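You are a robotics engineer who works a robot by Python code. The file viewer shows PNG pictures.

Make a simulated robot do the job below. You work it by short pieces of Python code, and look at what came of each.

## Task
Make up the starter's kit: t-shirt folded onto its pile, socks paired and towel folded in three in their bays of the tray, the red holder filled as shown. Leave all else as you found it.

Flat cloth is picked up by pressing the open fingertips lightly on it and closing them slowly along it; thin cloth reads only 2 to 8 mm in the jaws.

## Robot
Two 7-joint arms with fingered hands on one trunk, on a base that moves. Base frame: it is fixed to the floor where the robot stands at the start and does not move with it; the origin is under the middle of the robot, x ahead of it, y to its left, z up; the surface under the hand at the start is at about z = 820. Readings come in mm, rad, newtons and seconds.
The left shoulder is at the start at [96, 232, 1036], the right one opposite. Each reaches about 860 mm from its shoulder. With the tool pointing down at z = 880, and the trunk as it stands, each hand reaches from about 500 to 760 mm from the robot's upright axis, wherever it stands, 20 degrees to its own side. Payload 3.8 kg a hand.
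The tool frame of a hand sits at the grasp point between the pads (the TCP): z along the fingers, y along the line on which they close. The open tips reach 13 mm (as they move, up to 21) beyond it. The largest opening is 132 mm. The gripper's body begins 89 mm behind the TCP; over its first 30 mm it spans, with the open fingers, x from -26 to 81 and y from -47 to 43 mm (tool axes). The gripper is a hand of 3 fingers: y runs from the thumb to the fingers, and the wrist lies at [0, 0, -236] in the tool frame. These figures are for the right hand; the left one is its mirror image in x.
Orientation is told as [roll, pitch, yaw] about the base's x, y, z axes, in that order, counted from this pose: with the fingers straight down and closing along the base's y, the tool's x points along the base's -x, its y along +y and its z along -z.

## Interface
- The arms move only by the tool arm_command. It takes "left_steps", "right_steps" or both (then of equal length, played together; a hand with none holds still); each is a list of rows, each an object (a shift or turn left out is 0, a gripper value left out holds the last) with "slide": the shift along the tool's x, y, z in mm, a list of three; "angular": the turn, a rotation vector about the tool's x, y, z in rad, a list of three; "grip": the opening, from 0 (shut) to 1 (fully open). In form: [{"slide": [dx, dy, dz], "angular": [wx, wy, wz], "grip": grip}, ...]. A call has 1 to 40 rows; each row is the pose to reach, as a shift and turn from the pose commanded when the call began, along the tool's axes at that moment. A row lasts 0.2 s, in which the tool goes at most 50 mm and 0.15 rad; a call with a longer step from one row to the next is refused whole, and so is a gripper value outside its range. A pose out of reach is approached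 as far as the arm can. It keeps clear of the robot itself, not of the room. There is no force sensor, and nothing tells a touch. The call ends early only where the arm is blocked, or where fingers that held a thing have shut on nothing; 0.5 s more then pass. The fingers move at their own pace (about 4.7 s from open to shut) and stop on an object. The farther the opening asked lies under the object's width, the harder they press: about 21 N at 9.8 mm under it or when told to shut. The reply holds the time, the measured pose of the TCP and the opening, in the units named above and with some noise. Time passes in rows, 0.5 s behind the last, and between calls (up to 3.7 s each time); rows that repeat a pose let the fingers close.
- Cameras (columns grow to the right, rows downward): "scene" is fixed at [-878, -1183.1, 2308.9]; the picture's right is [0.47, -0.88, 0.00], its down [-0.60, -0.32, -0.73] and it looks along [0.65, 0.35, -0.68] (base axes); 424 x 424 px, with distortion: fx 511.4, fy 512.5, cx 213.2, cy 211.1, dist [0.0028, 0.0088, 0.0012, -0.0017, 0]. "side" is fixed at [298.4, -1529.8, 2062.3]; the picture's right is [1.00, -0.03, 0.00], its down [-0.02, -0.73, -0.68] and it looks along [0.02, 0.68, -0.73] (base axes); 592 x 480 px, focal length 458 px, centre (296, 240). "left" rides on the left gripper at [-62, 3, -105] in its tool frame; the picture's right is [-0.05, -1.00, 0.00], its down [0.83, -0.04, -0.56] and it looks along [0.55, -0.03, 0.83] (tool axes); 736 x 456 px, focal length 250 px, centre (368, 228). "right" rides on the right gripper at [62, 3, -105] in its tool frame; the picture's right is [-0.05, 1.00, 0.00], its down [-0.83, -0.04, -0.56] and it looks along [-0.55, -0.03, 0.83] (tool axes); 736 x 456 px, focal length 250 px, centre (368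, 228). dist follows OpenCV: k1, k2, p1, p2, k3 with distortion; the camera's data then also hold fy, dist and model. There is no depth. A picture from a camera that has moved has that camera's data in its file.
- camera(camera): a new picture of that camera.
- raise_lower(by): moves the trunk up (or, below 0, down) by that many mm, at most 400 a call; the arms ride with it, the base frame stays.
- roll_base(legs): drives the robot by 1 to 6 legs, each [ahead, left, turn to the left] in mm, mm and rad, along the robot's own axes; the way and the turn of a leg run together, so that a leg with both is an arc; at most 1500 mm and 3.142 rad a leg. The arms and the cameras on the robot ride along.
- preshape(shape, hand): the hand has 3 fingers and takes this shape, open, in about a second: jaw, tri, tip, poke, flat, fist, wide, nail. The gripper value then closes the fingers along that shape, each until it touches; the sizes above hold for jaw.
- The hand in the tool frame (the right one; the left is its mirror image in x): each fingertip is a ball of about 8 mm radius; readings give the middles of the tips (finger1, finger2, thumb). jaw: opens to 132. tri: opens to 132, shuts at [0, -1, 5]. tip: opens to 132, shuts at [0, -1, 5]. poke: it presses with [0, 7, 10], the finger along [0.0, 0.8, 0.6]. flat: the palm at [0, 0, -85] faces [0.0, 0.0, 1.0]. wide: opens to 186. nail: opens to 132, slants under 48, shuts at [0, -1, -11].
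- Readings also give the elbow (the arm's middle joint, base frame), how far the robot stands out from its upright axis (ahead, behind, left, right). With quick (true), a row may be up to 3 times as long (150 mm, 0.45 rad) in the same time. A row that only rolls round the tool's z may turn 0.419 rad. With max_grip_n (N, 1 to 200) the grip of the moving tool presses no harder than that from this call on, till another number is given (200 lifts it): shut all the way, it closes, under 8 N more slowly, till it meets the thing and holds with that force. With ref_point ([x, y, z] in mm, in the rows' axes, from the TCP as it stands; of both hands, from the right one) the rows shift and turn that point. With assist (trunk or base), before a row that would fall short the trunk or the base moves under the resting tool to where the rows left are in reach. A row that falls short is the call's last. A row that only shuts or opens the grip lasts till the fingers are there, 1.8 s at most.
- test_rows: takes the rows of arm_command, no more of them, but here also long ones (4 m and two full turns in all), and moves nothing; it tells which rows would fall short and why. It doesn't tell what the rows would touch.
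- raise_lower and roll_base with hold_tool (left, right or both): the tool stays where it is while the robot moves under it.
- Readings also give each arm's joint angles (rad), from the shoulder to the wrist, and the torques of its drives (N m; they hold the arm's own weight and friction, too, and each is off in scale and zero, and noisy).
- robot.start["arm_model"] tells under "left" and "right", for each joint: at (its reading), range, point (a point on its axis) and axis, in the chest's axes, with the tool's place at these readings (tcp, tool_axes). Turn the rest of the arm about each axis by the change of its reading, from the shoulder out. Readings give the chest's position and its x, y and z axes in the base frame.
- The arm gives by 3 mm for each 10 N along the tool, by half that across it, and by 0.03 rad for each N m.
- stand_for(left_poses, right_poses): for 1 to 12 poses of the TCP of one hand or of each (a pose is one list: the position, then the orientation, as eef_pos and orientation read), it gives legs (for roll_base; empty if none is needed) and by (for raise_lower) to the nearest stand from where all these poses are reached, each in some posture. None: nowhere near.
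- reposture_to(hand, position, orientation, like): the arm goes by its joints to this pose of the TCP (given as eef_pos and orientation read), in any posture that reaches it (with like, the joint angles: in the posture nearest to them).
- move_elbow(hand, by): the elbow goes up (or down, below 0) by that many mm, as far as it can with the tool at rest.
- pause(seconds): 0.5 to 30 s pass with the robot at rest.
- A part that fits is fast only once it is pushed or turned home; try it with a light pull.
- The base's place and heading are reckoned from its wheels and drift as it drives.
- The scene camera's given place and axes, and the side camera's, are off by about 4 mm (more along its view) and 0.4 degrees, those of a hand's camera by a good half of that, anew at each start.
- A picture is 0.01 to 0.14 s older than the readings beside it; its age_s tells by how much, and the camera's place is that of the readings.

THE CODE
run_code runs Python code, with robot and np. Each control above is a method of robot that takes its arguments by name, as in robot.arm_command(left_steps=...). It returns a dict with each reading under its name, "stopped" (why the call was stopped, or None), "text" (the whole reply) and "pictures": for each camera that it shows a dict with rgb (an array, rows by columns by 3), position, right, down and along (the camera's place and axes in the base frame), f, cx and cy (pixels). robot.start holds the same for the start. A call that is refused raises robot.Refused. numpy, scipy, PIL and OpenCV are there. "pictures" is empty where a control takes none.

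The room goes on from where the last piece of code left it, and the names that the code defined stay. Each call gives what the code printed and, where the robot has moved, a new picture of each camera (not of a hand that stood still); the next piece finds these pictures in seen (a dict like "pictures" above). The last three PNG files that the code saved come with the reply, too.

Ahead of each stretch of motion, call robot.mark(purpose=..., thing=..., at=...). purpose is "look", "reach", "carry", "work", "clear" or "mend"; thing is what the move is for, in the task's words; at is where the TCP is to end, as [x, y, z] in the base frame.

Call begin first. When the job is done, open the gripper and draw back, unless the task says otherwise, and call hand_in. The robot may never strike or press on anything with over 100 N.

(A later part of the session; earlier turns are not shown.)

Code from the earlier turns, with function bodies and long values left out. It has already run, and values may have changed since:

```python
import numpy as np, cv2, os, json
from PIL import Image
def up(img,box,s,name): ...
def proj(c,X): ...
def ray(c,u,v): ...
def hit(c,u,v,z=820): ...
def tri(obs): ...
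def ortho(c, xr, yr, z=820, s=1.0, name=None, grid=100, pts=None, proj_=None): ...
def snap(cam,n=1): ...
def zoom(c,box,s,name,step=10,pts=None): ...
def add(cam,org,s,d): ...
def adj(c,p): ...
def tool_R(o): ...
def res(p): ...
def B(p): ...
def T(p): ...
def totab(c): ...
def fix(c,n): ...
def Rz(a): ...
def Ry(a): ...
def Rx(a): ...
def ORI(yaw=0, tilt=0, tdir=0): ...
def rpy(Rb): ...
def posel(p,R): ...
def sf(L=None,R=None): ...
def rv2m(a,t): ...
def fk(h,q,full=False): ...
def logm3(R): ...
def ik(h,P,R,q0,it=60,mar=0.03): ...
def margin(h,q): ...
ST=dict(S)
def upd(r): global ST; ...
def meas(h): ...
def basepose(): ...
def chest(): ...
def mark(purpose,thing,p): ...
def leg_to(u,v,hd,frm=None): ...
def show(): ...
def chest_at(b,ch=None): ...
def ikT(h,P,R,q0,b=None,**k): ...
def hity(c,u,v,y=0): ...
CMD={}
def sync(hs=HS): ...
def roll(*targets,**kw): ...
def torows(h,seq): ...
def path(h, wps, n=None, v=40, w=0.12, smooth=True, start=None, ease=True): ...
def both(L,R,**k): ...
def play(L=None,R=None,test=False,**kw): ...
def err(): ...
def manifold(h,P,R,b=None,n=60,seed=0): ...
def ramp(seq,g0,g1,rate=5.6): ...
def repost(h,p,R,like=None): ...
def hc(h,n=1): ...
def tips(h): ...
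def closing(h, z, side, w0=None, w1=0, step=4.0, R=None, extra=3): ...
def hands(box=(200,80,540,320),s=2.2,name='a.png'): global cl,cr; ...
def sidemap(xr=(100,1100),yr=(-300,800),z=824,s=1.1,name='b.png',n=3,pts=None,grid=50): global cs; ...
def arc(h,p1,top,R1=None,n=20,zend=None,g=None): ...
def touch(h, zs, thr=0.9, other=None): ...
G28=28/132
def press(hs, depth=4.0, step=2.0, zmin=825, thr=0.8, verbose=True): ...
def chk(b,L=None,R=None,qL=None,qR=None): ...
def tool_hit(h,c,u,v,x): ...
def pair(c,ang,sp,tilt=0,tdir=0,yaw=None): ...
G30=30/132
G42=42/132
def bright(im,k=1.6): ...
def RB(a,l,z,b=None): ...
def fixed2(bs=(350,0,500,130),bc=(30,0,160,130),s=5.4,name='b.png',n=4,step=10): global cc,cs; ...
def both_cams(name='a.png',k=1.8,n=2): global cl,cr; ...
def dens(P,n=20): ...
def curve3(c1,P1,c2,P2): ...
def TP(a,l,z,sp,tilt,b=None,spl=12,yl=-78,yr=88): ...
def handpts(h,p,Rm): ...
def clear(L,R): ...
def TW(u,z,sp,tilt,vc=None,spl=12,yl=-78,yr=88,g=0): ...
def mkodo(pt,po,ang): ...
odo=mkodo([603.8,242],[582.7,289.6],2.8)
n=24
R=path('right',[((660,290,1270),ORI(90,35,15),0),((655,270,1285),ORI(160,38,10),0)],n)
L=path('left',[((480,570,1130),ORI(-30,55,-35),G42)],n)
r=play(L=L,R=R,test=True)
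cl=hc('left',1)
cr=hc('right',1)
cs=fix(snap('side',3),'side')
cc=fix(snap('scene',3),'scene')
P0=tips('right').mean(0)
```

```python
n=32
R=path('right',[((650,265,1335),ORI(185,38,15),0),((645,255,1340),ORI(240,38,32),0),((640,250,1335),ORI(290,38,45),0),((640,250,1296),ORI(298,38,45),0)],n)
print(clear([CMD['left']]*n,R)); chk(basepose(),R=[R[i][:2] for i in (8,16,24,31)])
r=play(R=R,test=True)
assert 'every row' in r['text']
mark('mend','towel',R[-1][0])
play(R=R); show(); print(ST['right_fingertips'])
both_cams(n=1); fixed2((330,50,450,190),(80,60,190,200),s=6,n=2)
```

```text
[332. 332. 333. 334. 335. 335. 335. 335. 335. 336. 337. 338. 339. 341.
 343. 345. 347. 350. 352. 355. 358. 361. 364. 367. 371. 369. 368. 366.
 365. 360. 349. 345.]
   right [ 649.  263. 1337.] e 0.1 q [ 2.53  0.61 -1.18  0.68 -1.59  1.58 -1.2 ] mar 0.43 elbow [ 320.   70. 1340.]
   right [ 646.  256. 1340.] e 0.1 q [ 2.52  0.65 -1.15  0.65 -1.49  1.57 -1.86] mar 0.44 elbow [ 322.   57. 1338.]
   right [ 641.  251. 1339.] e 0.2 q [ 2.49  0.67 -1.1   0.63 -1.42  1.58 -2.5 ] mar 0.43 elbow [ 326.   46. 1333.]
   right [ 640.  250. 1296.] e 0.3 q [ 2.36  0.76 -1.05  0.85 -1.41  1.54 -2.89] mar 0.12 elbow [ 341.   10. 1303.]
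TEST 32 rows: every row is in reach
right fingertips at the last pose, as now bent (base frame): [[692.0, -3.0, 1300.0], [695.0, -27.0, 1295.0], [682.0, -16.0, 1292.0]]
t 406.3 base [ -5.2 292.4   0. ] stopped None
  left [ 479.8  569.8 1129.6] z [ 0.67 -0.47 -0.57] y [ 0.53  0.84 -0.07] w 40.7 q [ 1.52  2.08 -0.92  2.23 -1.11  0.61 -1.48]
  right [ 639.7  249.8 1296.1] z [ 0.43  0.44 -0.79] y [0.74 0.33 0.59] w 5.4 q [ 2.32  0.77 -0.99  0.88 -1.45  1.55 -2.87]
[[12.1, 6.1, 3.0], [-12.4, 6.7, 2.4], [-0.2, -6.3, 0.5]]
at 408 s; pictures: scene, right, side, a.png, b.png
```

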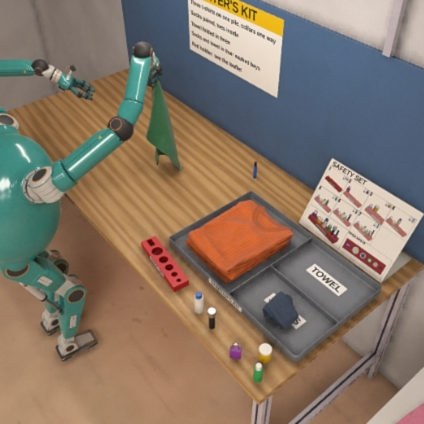

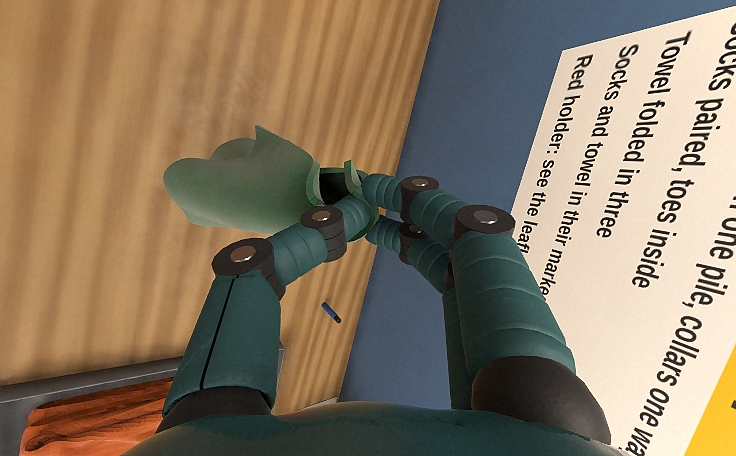

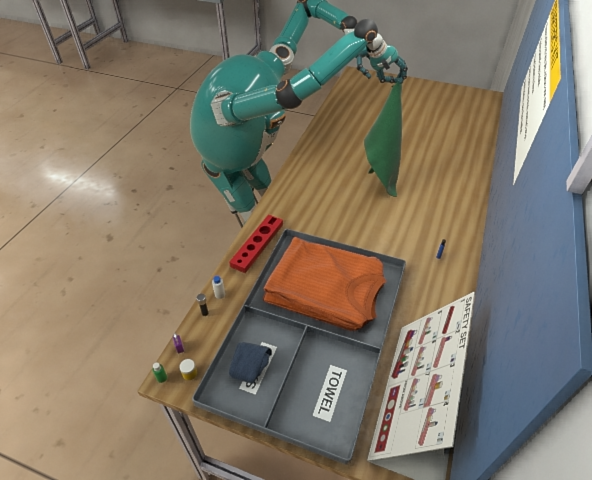

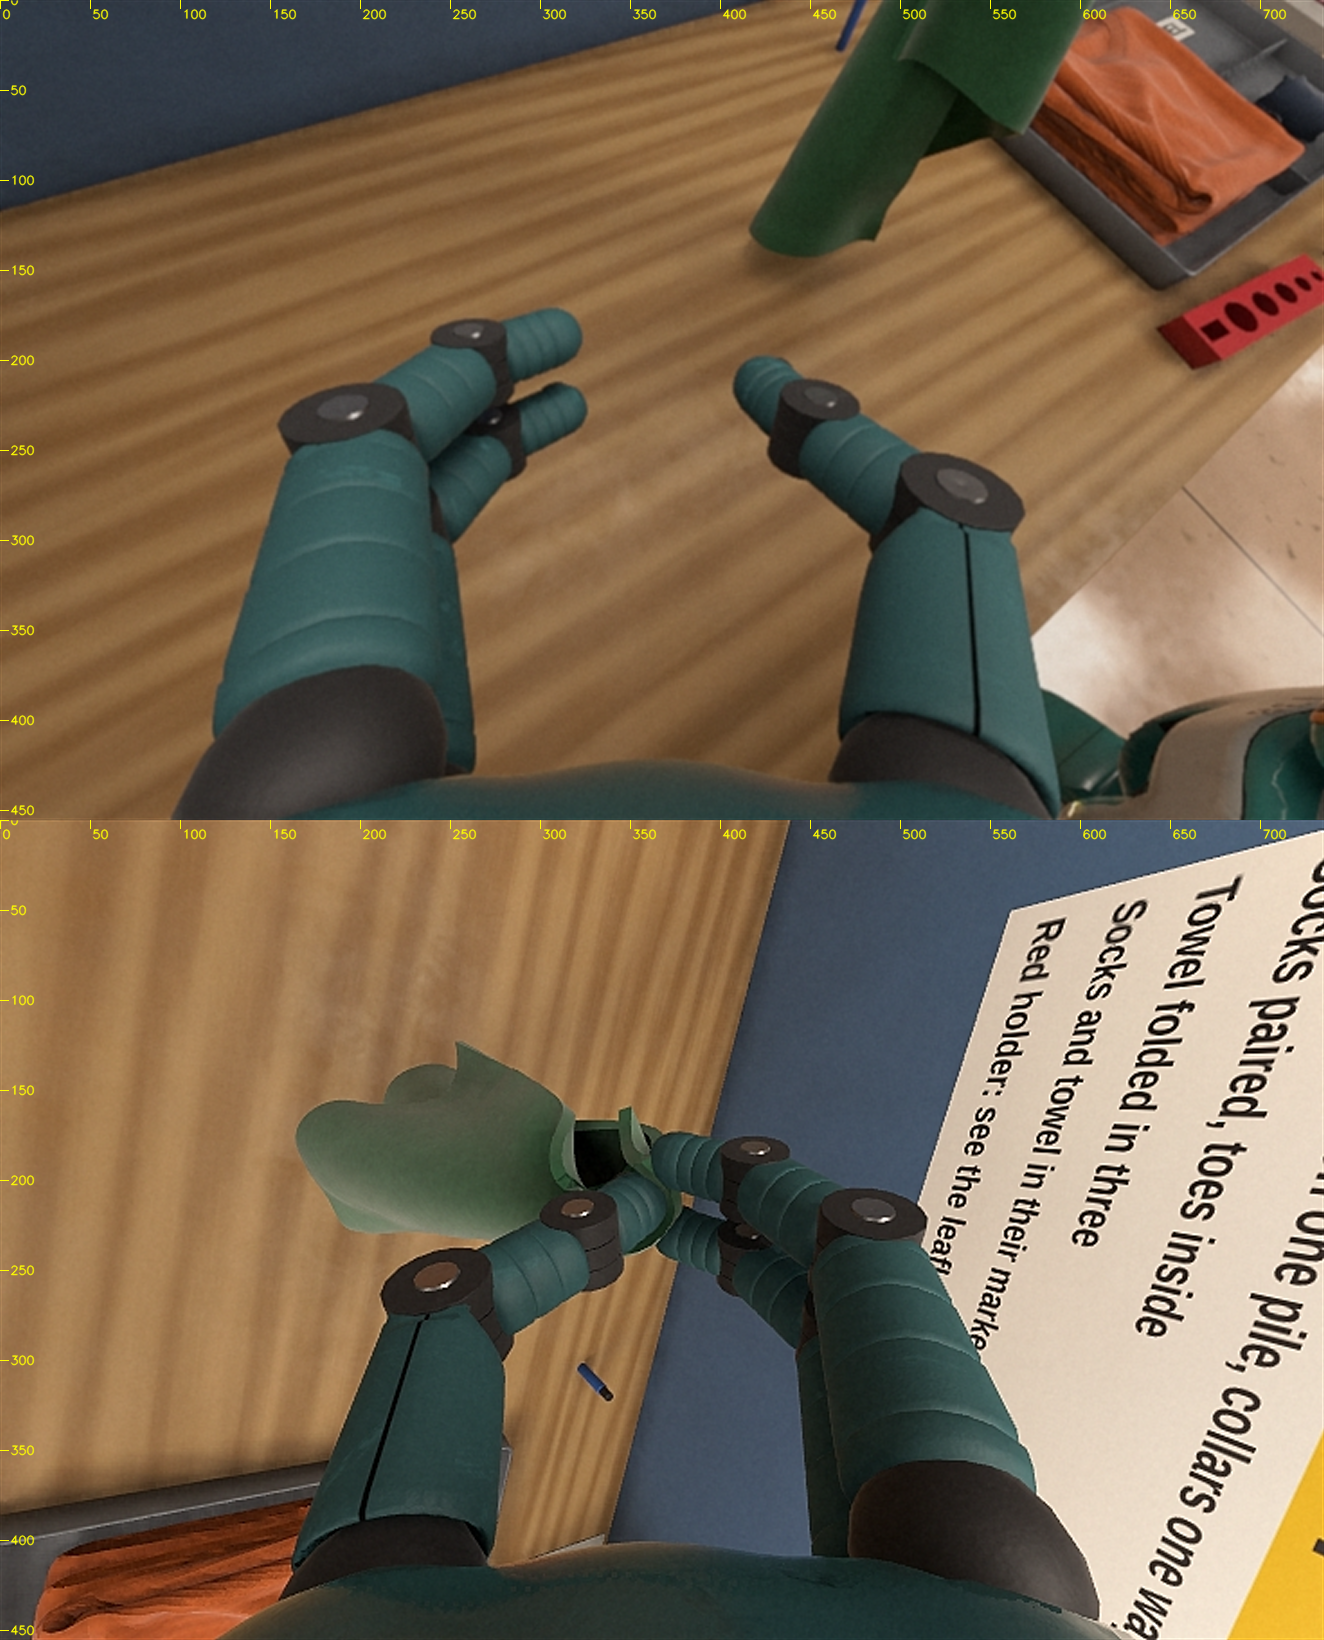

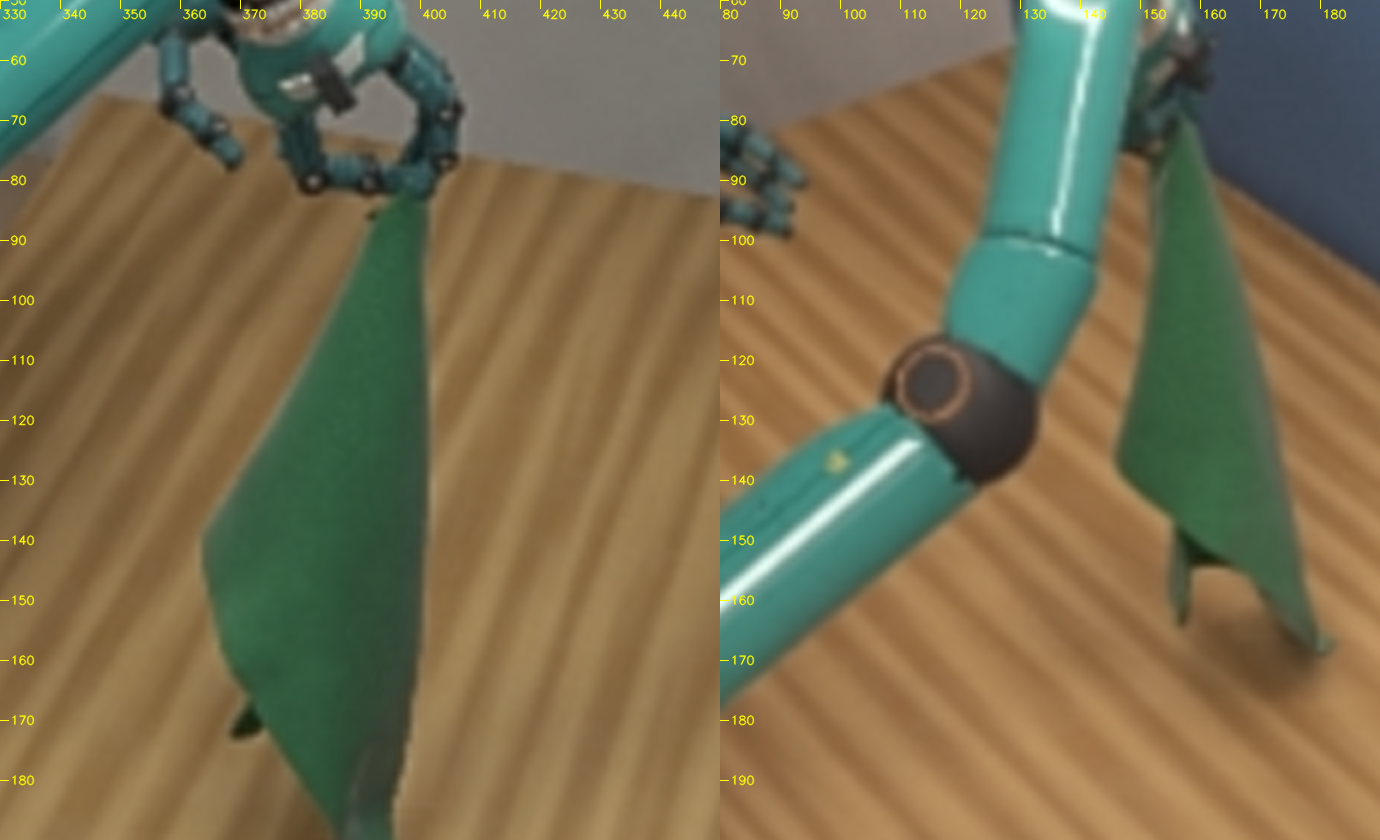

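```python
cl=hc('left',1);cr=hc('right',1)
zoom(cl,(440,0,620,150),7,'a.png',10); zoom(cr,(150,100,380,260),6,'b.png',10)
print(tri([(cl,500,33),(cr,254,123)]))
```

```text
(array([ 622.92951912,  303.18405705, 1072.60693772]), array([0.6, 0.6]))
at 409 s; pictures: a.png, b.png
```

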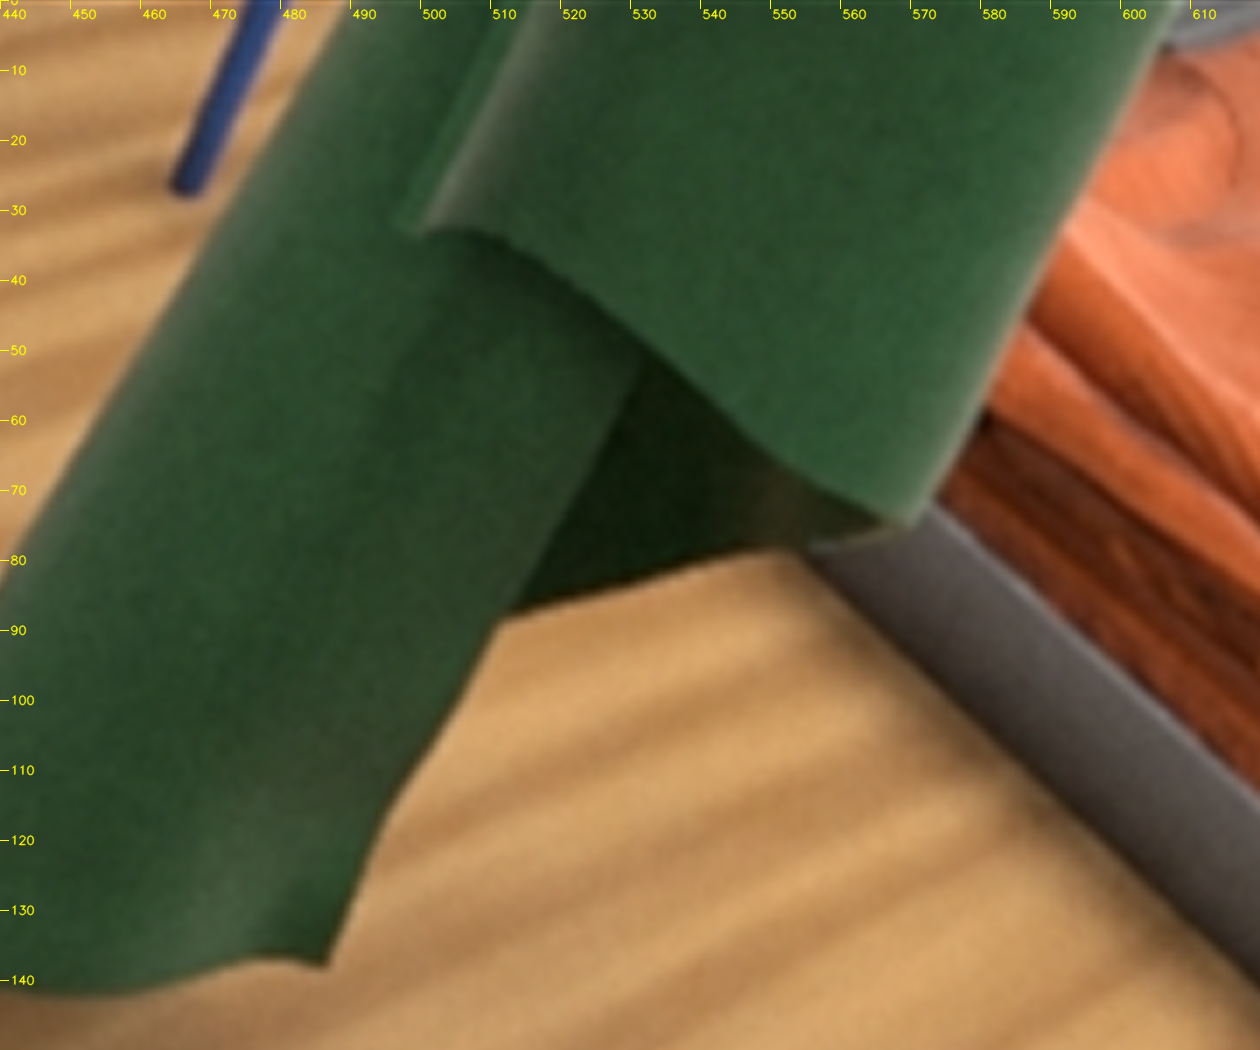

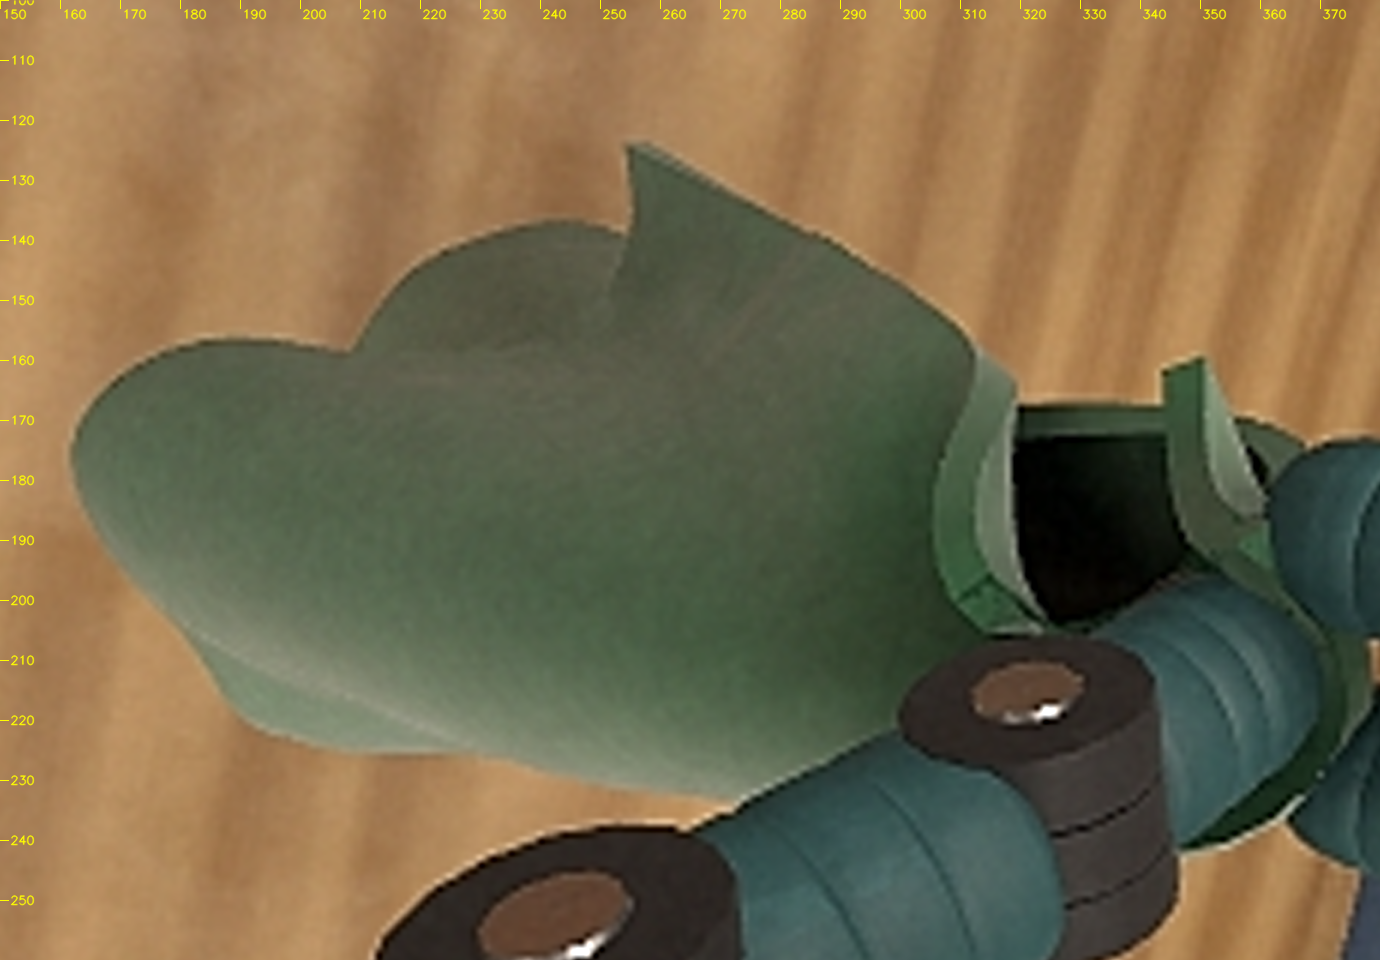

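```python
e1=curve3(cr,[(254.5,124),(255.5,135),(252,150),(208,158),(190,156),(170,162)],cl,[(499,33),(508,32),(520,39),(532,50),(548,65),(568,75)])
e2=curve3(cr,[(258,123.5),(265,128),(272,133)],cl,[(498,33),(504,20),(513,0),(522,-20),(535,-50)])
cs=fix(snap('side',2),'side'); cc=fix(snap('scene',2),'scene')
print('C3',tri([(cl,487,138),(odo(cs),369,173),(odo(cc),157.5,164.5)]))
print('wall bottom',[np.round(tri([(cl,*a),(cr,*b)])[0]) for a,b in [((440,142),(243,137)),((418,128),(262,140))]])
for z in (1060,1080,1100): print(z,'wall edge ray',np.round(hit(cl,532,52,z)),np.round(hit(cl,489,0,z)),np.round(hit(cl,470,32,z)))
RG=ORI(-75,58,-75); pg=np.array([622,284,1088.]); chk(basepose(),L=[(pg-RG[:,2]*55,RG),(pg,RG)])
```

```text
(254.5, 124) [499.  33.] [ 624.1  302.6 1071.6] 0.7
(255.5, 135) [499.9  32.9] [ 628.9  292.3 1066.6] 0.0
(252, 150) [508.  32.] [ 629.7  275.1 1063.4] 0.3
(208, 158) [537.6  55.2] [ 590.4  252.2 1055.2] 0.5
(190, 156) [547.2  64.2] [ 574.6  249.  1053.8] 0.6
(170, 162) [561.   71.5] [ 559.3  237.4 1052. ] 0.6
(258, 123.5) [503.1  22. ] [ 625.7  303.2 1081.9] 0.0
(265, 128) [512.1   2. ] [ 630.1  299.3 1097.5] 0.1
(272, 133) [520.6 -17. ] [ 634.5  295.3 1110.8] 0.1
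C3 (array([590.74903017, 215.52725341, 893.54514935]), array([2.7, 2.1, 1.2]))
wall bottom [array([636., 297., 882.]), array([678., 307., 872.])]
1060 wall edge ray [ 594.  264. 1060.] [ 693.  249. 1060.] [ 651.  317. 1060.]
1080 wall edge ray [ 577.  302. 1080.] [ 666.  289. 1080.] [ 628.  349. 1080.]
1100 wall edge ray [ 560.  340. 1100.] [ 638.  328. 1100.] [ 605.  381. 1100.]
   left [ 610.  329. 1117.] e 0.0 q [ 1.7   1.02 -0.84  1.44 -1.1   1.04 -2.14] mar 0.86 elbow [ 340.  700. 1140.]
   left [ 622.  284. 1088.] e 0.0 q [ 1.7   0.9  -0.87  1.39 -1.19  0.98 -2.12] mar 0.88 elbow [ 357.  668. 1124.]
at 409 s; pictures: none, as the robot has not moved
```

```python
RG=ORI(-80,60,-80); pg=np.array([629,290,1093.])
pre=pg-RG[:,2]*50
L=path('left',[((600,420,1130),ORI(-70,58,-70),G30),(pre,RG,G28)],v=24,w=0.09)
print(clear(L,[CMD['right']]*len(L)))
r=play(L=L+path('left',[(pg,RG,G28)],start=L[-1]),test=True)
assert 'every row' in r['text']
mark('reach','towel',pg)
play(L=L); show(); cl=hc('left',1);cr=hc('right',1)
zoom(cl,(250,40,500,280),5,'a.png',10); zoom(cr,(170,40,380,220),5,'b.png',10,pts=list(tips('left')))
```

```text
[338. 325. 310. 295. 281. 267. 253. 237. 218. 200. 182. 163. 145. 130.
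 123.]
TEST 18 rows: every row is in reach
left fingertips at the last pose, as now bent (base frame): [[718.0, 9.0, 1101.0], [720.0, 21.0, 1080.0], [662.0, 29.0, 1091.0]]
t 412.2 base [ -5.3 292.5   0. ] stopped None
  left [ 621.4  332.3 1118.4] z [ 0.15 -0.85 -0.5 ] y [ 0.99  0.17 -0.  ] w 28.4 q [ 1.75  1.   -0.94  1.29 -0.91  1.07 -2.37]
  right [ 639.4  249.8 1296.2] z [ 0.43  0.44 -0.79] y [0.74 0.33 0.59] w 5.8 q [ 2.33  0.77 -0.99  0.88 -1.45  1.56 -2.87]
at 412 s; pictures: scene, left, side, a.png, b.png
```

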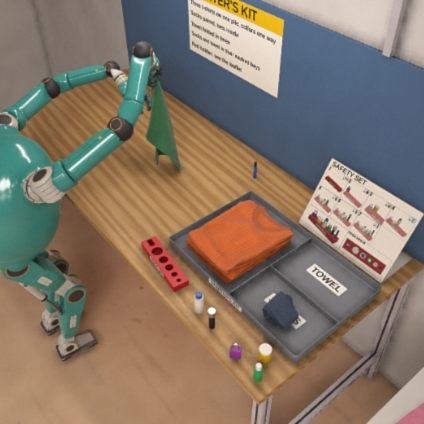

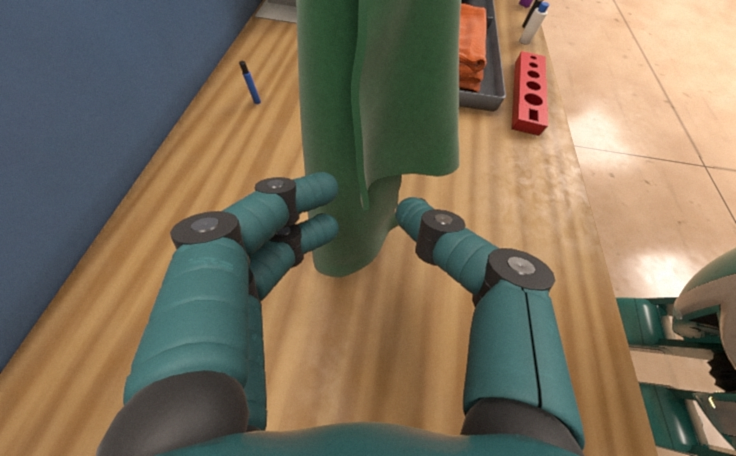

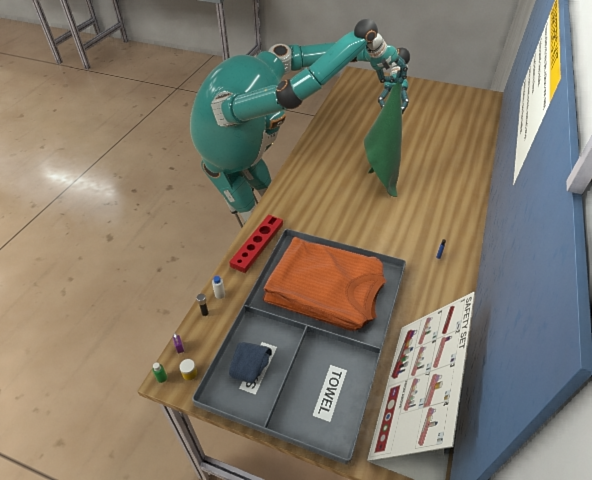

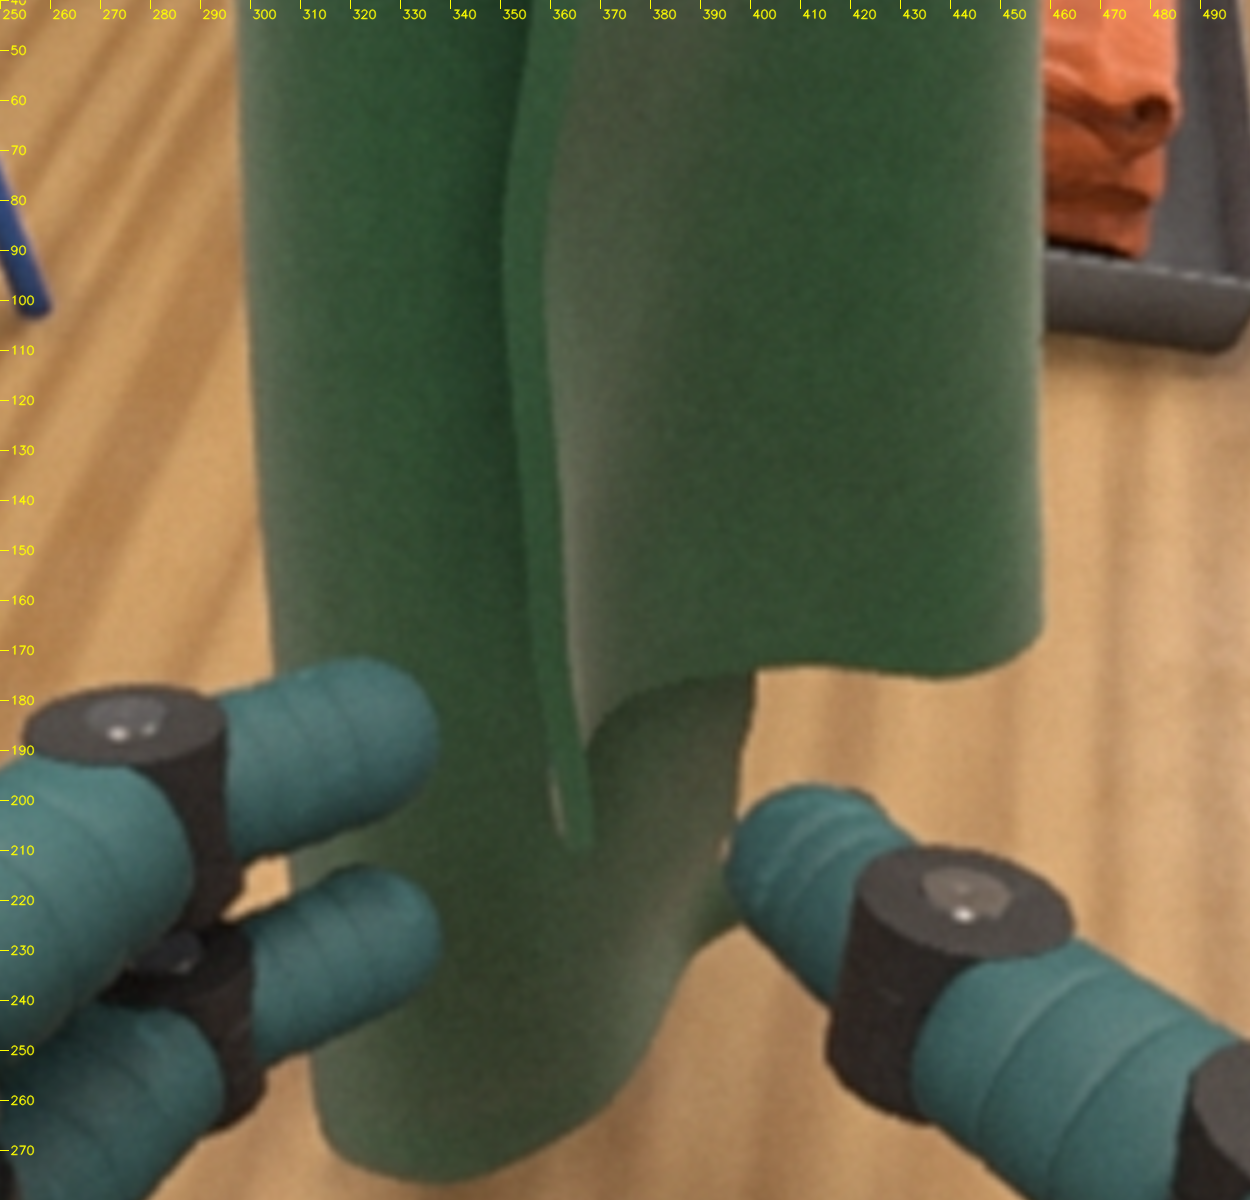

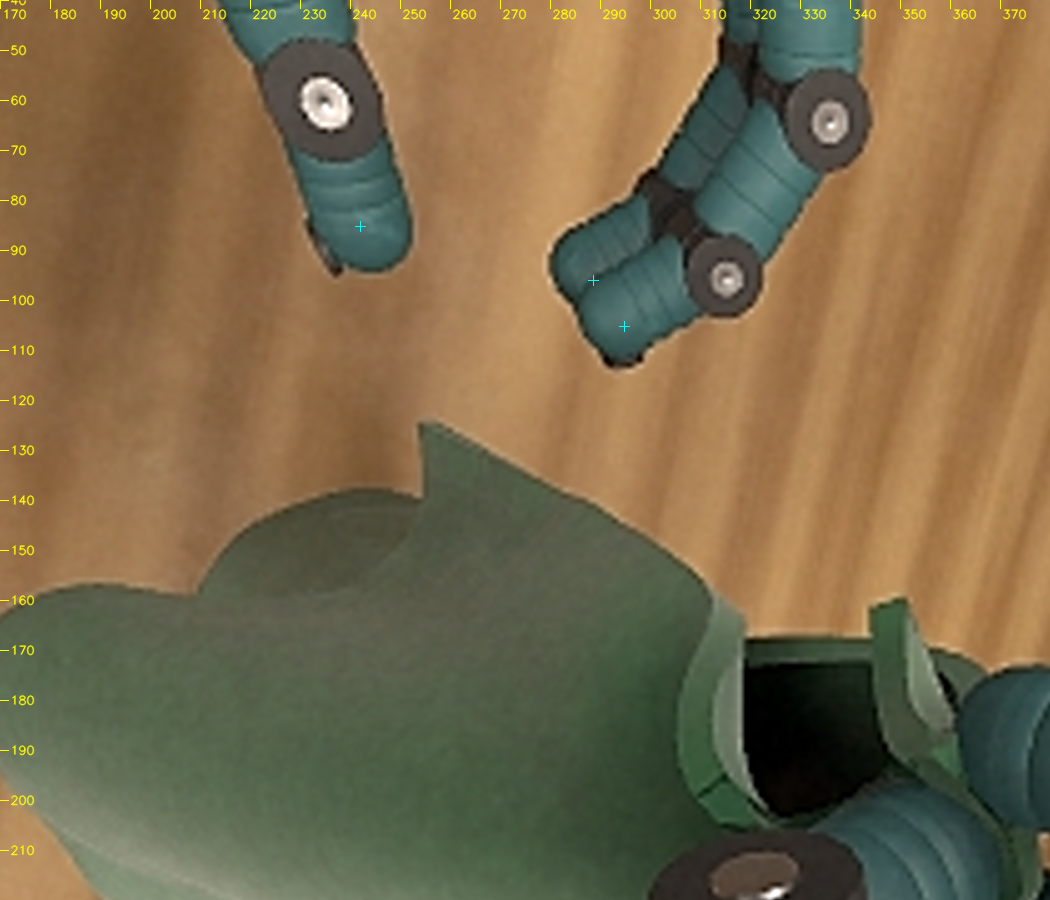

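```python
X,e=tri([(cl,365,209),(cr,255,124)]); p,Rm=meas('left'); print(X,e,Rm.T@(X-p))
E=curve3(cr,[(265,128),(272,133),(282,139)],cl,[(365,209),(360,160),(356,110),(356,70),(361,40)])
print([np.round(Rm.T@(x-p)) for x in E])
eB=E[1]-X; eB/=np.linalg.norm(eB); eL=np.array([0.2,-0.93,-0.3]); eL-=eB*(eL@eB); eL/=np.linalg.norm(eL)
tc=X+22*eB+19*eL; pg=tc-Rm[:,2]*3.5; print(eB,eL,pg,Rm.T@(pg-p))
assert np.linalg.norm(pg-np.array([629,290,1093]))<14
R_=CMD['left'][1]
play(L=path('left',[(pg,R_,G28)],v=14))
cl=hc('left'); im1=zoom(cl,(280,90,480,270),3.5,None,0)
play(L=closing('left',pg[2],0,step=5.0,extra=2)); show(); print(ST['left_fingertips'])
cl=hc('left'); cr=hc('right'); im2=zoom(cl,(280,90,480,270),3.5,None,0)
Image.fromarray(np.hstack([im1,im2])).save('a.png'); zoom(cr,(170,40,380,220),4,'b.png',0)
```

```text
[ 625.48941943  302.60129612 1073.25978051] [1.1 1.1] [24.05517288 -1.01818265 48.54953657]
(265, 128) [362.5 184.5] [ 629.8  299.4 1097.1] 0.3
(272, 133) [359.6 155. ] [ 632.9  294.5 1117.1] 0.1
(282, 139) [356. 108.] [ 636.2  289.3 1142.6] 0.1
[array([ 1.,  3., 40.]), array([-19.,   5.,  35.]), array([-43.,   7.,  27.])]
[ 0.16293416 -0.17967658  0.97013854] [ 0.21634432 -0.952842   -0.21280803] [ 632.66780571  283.52902005 1092.3130825 ] [-2.47432476  2.72473385 56.32678496]
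t 416.4 base [ -5.2 292.4   0. ] stopped None
  left [ 632.8  283.5 1092.5] z [ 0.15 -0.85 -0.5 ] y [ 0.98  0.17 -0.  ] w 8.3 q [ 1.76  0.87 -0.98  1.24 -0.97  1.   -2.36]
  right [ 639.7  249.7 1296. ] z [ 0.43  0.44 -0.79] y [0.74 0.33 0.59] w 5.8 q [ 2.33  0.77 -0.99  0.88 -1.45  1.56 -2.87]
[[-12.1, 9.5, 4.0], [11.2, 10.3, 3.8], [0.0, -7.7, 2.4]]
at 417 s; pictures: scene, left, side, a.png, b.png
```

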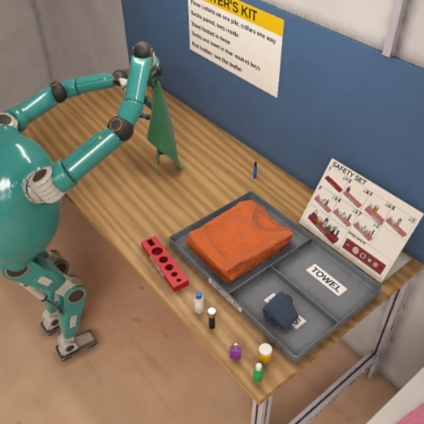

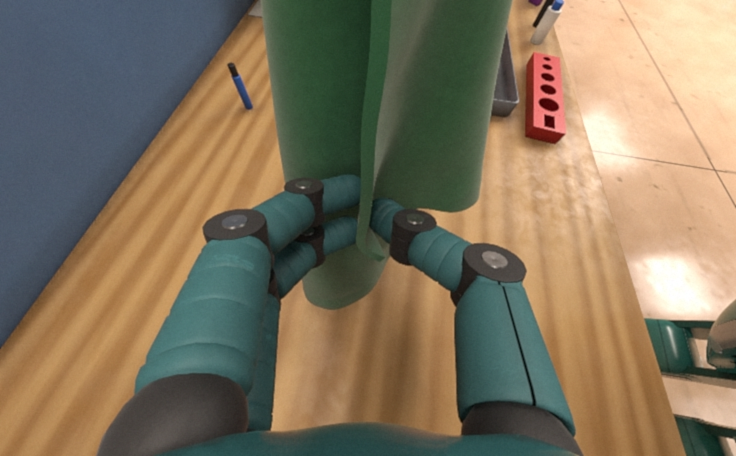

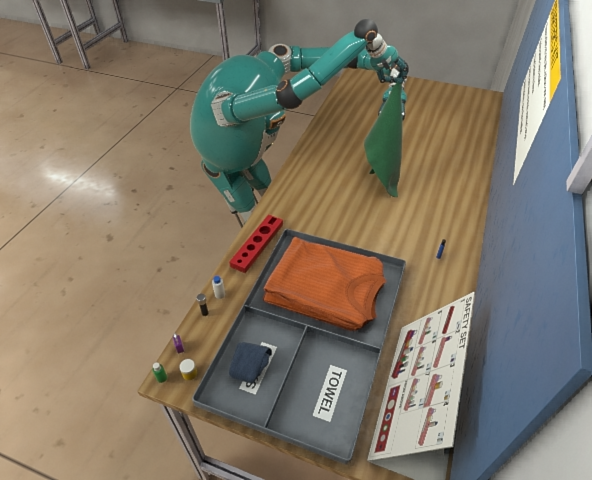

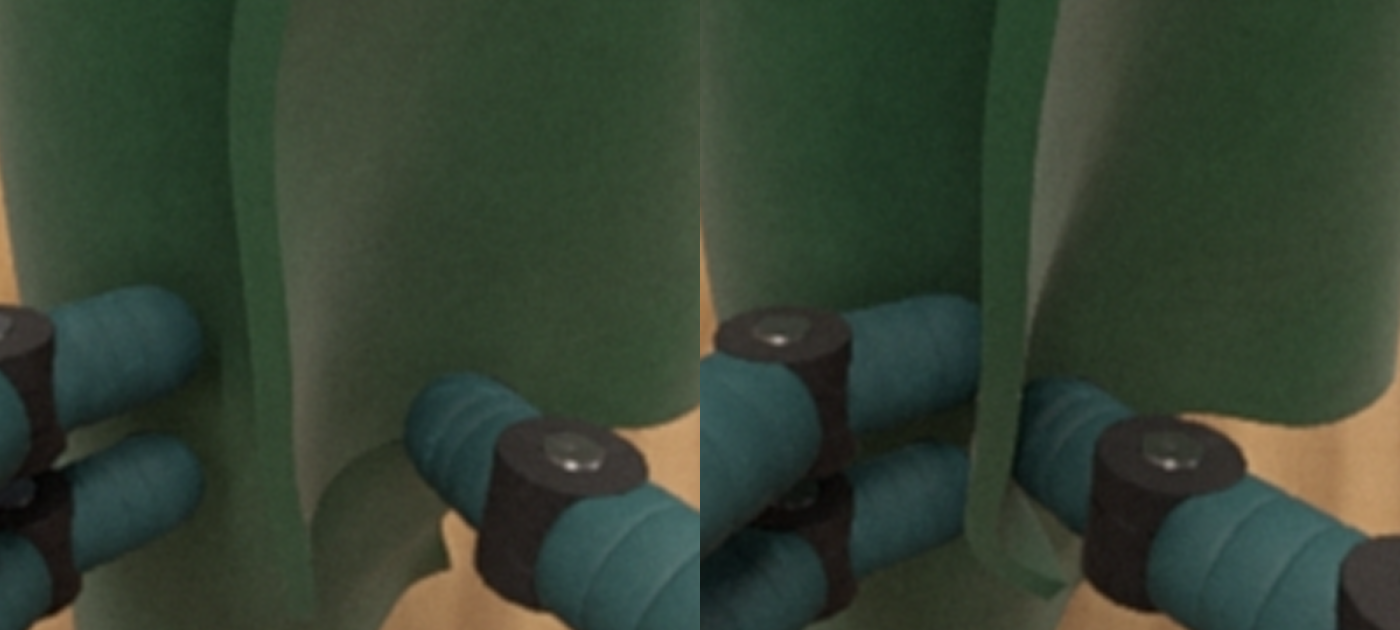

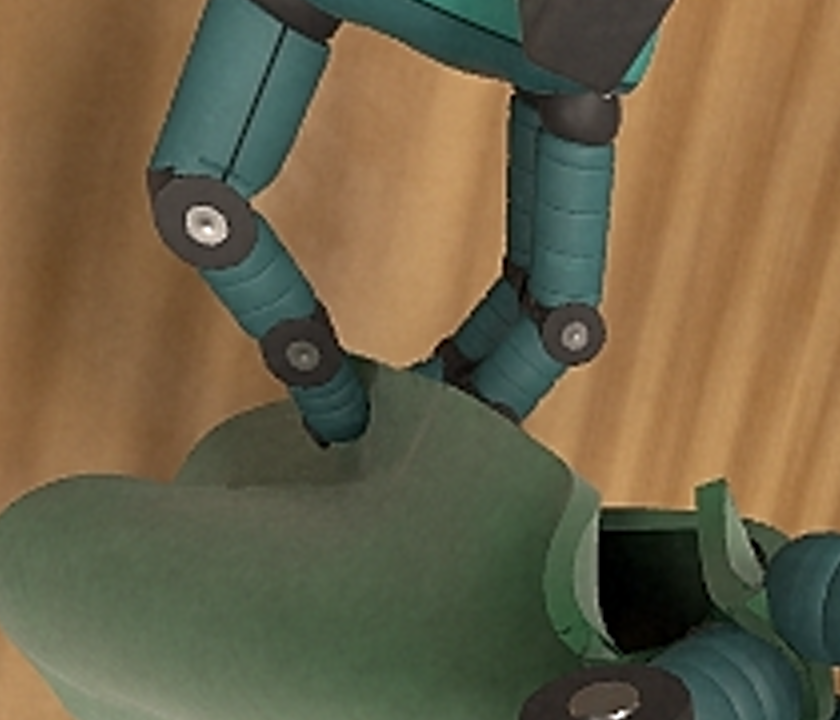

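```python
pl0,Rl0=CMD['left']; pr0,Rr0=CMD['right']
pl1=np.array([560,402,1312.]); pr1=np.array([560,190,1296.])
n=36
Rr=path('right',[((615,225,1310),ORI(230,38,35),0),((590,205,1305),ORI(160,40,22),0),(pr1,ORI(88,45,12),0)],n)
L0=path('left',[(pl1,ORI(-86,45,-12),0)],n)
d0=pl0-pr0; d1=pl1-pr1; L=[]
for i,((pr,_,_),(pl,Rl,g)) in enumerate(zip(Rr,L0)):
    t=np.linalg.norm(pl-pl0)/np.linalg.norm(pl1-pl0)
    d=d0*(1-t)+d1*t; d=d/np.linalg.norm(d)*(np.linalg.norm(d0)*(1-t)+np.linalg.norm(d1)*t-10*np.sin(np.pi*t))
    L.append((pr+d,Rl,0))
print(np.linalg.norm(d0),clear(L,Rr))
r=play(L=L,R=Rr,test=True)
assert 'every row' in r['text'] and clear(L,Rr).min()>25
mark('work','towel',pl1)
play(L=L,R=Rr); show(); print(ST['left_fingertips'],ST['right_fingertips'])
both_cams(n=1); fixed2((330,30,450,190),(80,40,190,200),s=5.5,n=2)
```

```text
206.55826446287148 [ 92.  92.  93.  94.  96.  98. 100. 102. 105. 105. 103. 102. 101. 100.
 100. 100. 101. 101. 103. 104. 107. 109. 112. 116. 119. 123. 127. 131.
 129. 126. 123. 120. 117. 113. 110. 109.]
TEST 36 rows: right hand would fall short: row 32, 33, 34, 35, 36 (row 32: joint 7 at its end (1 is at the shoulder); short by 1.0 mm and 2.758 rad; another posture of the arm reaches the last pose; with assist the robot looks for a place from which the rows are in reach)
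left fingertips at the last pose, as now bent (base frame): [[676.0, 142.0, 1318.0], [686.0, 163.0, 1314.0], [667.0, 156.0, 1305.0]]
right fingertips at the last pose, as now bent (base frame): [[584.0, -50.0, 1288.0], [592.0, -28.0, 1292.0], [594.0, -43.0, 1299.0]]
Traceback (most recent call last):
  File "code125", line 13, in <module>
    assert 'every row' in r['text'] and clear(L,Rr).min()>25
           ^^^^^^^^^^^^^^^^^^^^^^^^^^^^^^^^^^^^^^^^^^^^^^^^^
AssertionError
at 418 s; pictures: scene, side
```

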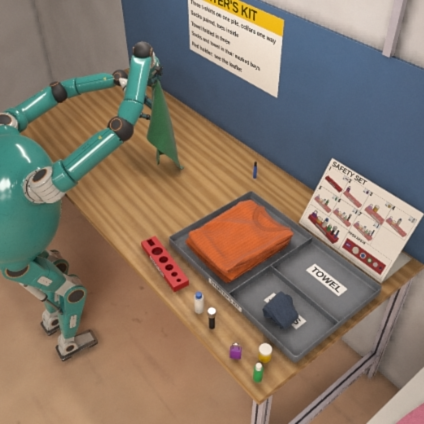

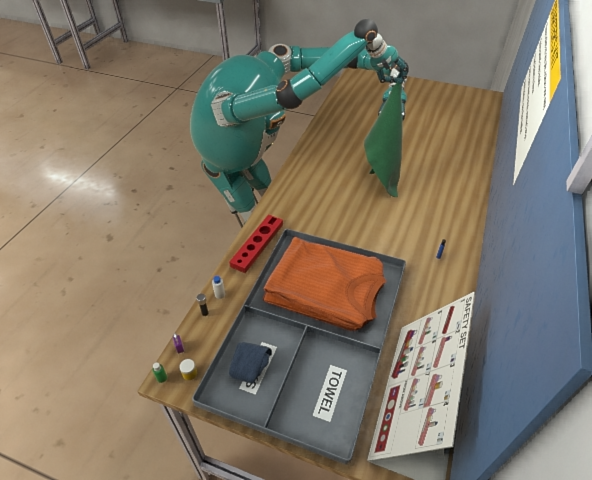

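```python
chk(basepose(),L=[L[i][:2] for i in (8,17,26,35)],R=[Rr[i][:2] for i in (4,8,12,17,22,26,30,35)])
r=play(L=L[:20],R=Rr[:20],test=True)
assert 'every row' in r['text']
mark('work','towel',pl1)
r=play(L=L[:20],R=Rr[:20])
if not r['stopped']:
    r=play(L=L[20:],R=Rr[20:],test=True)
    if 'every row' in r['text']: play(L=L[20:],R=Rr[20:])
show(); print(ST['left_fingertips'],ST['right_fingertips'])
both_cams(n=1); fixed2((330,30,450,190),(80,40,190,200),s=5.5,n=2)
```

```text
left [ 615.  322. 1130.] e 0.0 q [ 1.89  1.04 -1.03  1.45 -1.16  1.04 -2.17] mar 0.83 elbow [ 341.  688. 1187.]
   left [ 597.  373. 1188.] e 0.0 q [ 2.07  1.16 -1.08  1.56 -1.31  1.19 -2.07] mar 0.82 elbow [ 314.  707. 1239.]
   left [ 579.  400. 1260.] e 0.0 q [ 2.29  1.17 -1.13  1.56 -1.44  1.4  -2.03] mar 0.61 elbow [ 297.  695. 1289.]
   left [ 560.  402. 1312.] e 0.0 q [ 2.47  1.11 -1.19  1.57 -1.58  1.56 -2.01] mar 0.45 elbow [ 286.  670. 1328.]
   right [ 630.  240. 1304.] e 0.1 q [ 2.37  0.82 -1.05  0.96 -1.43  1.54 -2.38] mar 0.47 elbow [ 335.   -8. 1306.]
   right [ 621.  231. 1309.] e 0.0 q [ 2.4   0.87 -1.11  1.03 -1.41  1.53 -1.93] mar 0.48 elbow [ 327.  -20. 1314.]
   right [ 613.  223. 1310.] e 0.0 q [ 2.42  0.91 -1.16  1.11 -1.4   1.51 -1.47] mar 0.49 elbow [ 319.  -31. 1320.]
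   right [ 602.  214. 1308.] e 0.0 q [ 2.44  0.98 -1.19  1.25 -1.43  1.49 -0.88] mar 0.52 elbow [ 310.  -50. 1322.]
   right [ 591.  205. 1305.] e 0.0 q [ 2.46  1.01 -1.22  1.33 -1.46  1.51 -0.3 ] mar 0.5 elbow [ 303.  -58. 1327.]
   right [ 581.  200. 1303.] e 0.0 q [ 2.45  1.06 -1.21  1.44 -1.5   1.49  0.17] mar 0.52 elbow [ 297.  -73. 1324.]
   right [ 571.  195. 1300.] e 0.0 q [ 2.45  1.09 -1.2   1.54 -1.55  1.5   0.65] mar 0.51 elbow [ 292.  -83. 1323.]
   right [ 560.  190. 1296.] e 0.0 q [ 2.46  1.11 -1.21  1.62 -1.59  1.53  1.14] mar 0.48 elbow [ 288.  -87. 1325.]
TEST 20 rows: every row is in reach
left fingertips at the last pose, as now bent (base frame): [[700.0, 111.0, 1211.0], [709.0, 129.0, 1198.0], [688.0, 124.0, 1199.0]]
right fingertips at the last pose, as now bent (base frame): [[641.0, -46.0, 1310.0], [624.0, -37.0, 1296.0], [634.0, -31.0, 1308.0]]
TEST 16 rows: every row is in reach
left fingertips at the last pose, as now bent (base frame): [[676.0, 142.0, 1318.0], [686.0, 163.0, 1314.0], [667.0, 156.0, 1305.0]]
right fingertips at the last pose, as now bent (base frame): [[584.0, -50.0, 1288.0], [592.0, -27.0, 1290.0], [594.0, -43.0, 1299.0]]
t 425.7 base [ -5.2 292.4   0. ] stopped None
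  left [ 560.4  402.1 1312.1] z [ 0.69 -0.15 -0.71] y [0.73 0.13 0.68] w 7.9 q [ 2.47  1.11 -1.22  1.57 -1.56  1.54 -2.  ]
  right [ 560.2  189.8 1295.8] z [ 0.69  0.14 -0.71] y [-0.72  0.09 -0.69] w 5.4 q [ 2.37  1.09 -1.1   1.63 -1.64  1.59  1.15]
[[-12.1, 9.5, 4.0], [11.2, 10.3, 3.8], [-0.1, -6.6, 2.2]] [[11.7, 5.3, 3.0], [-10.7, 7.9, 3.5], [-0.2, -6.3, 0.5]]
at 427 s; pictures: scene, right, left, side, a.png, b.png
```

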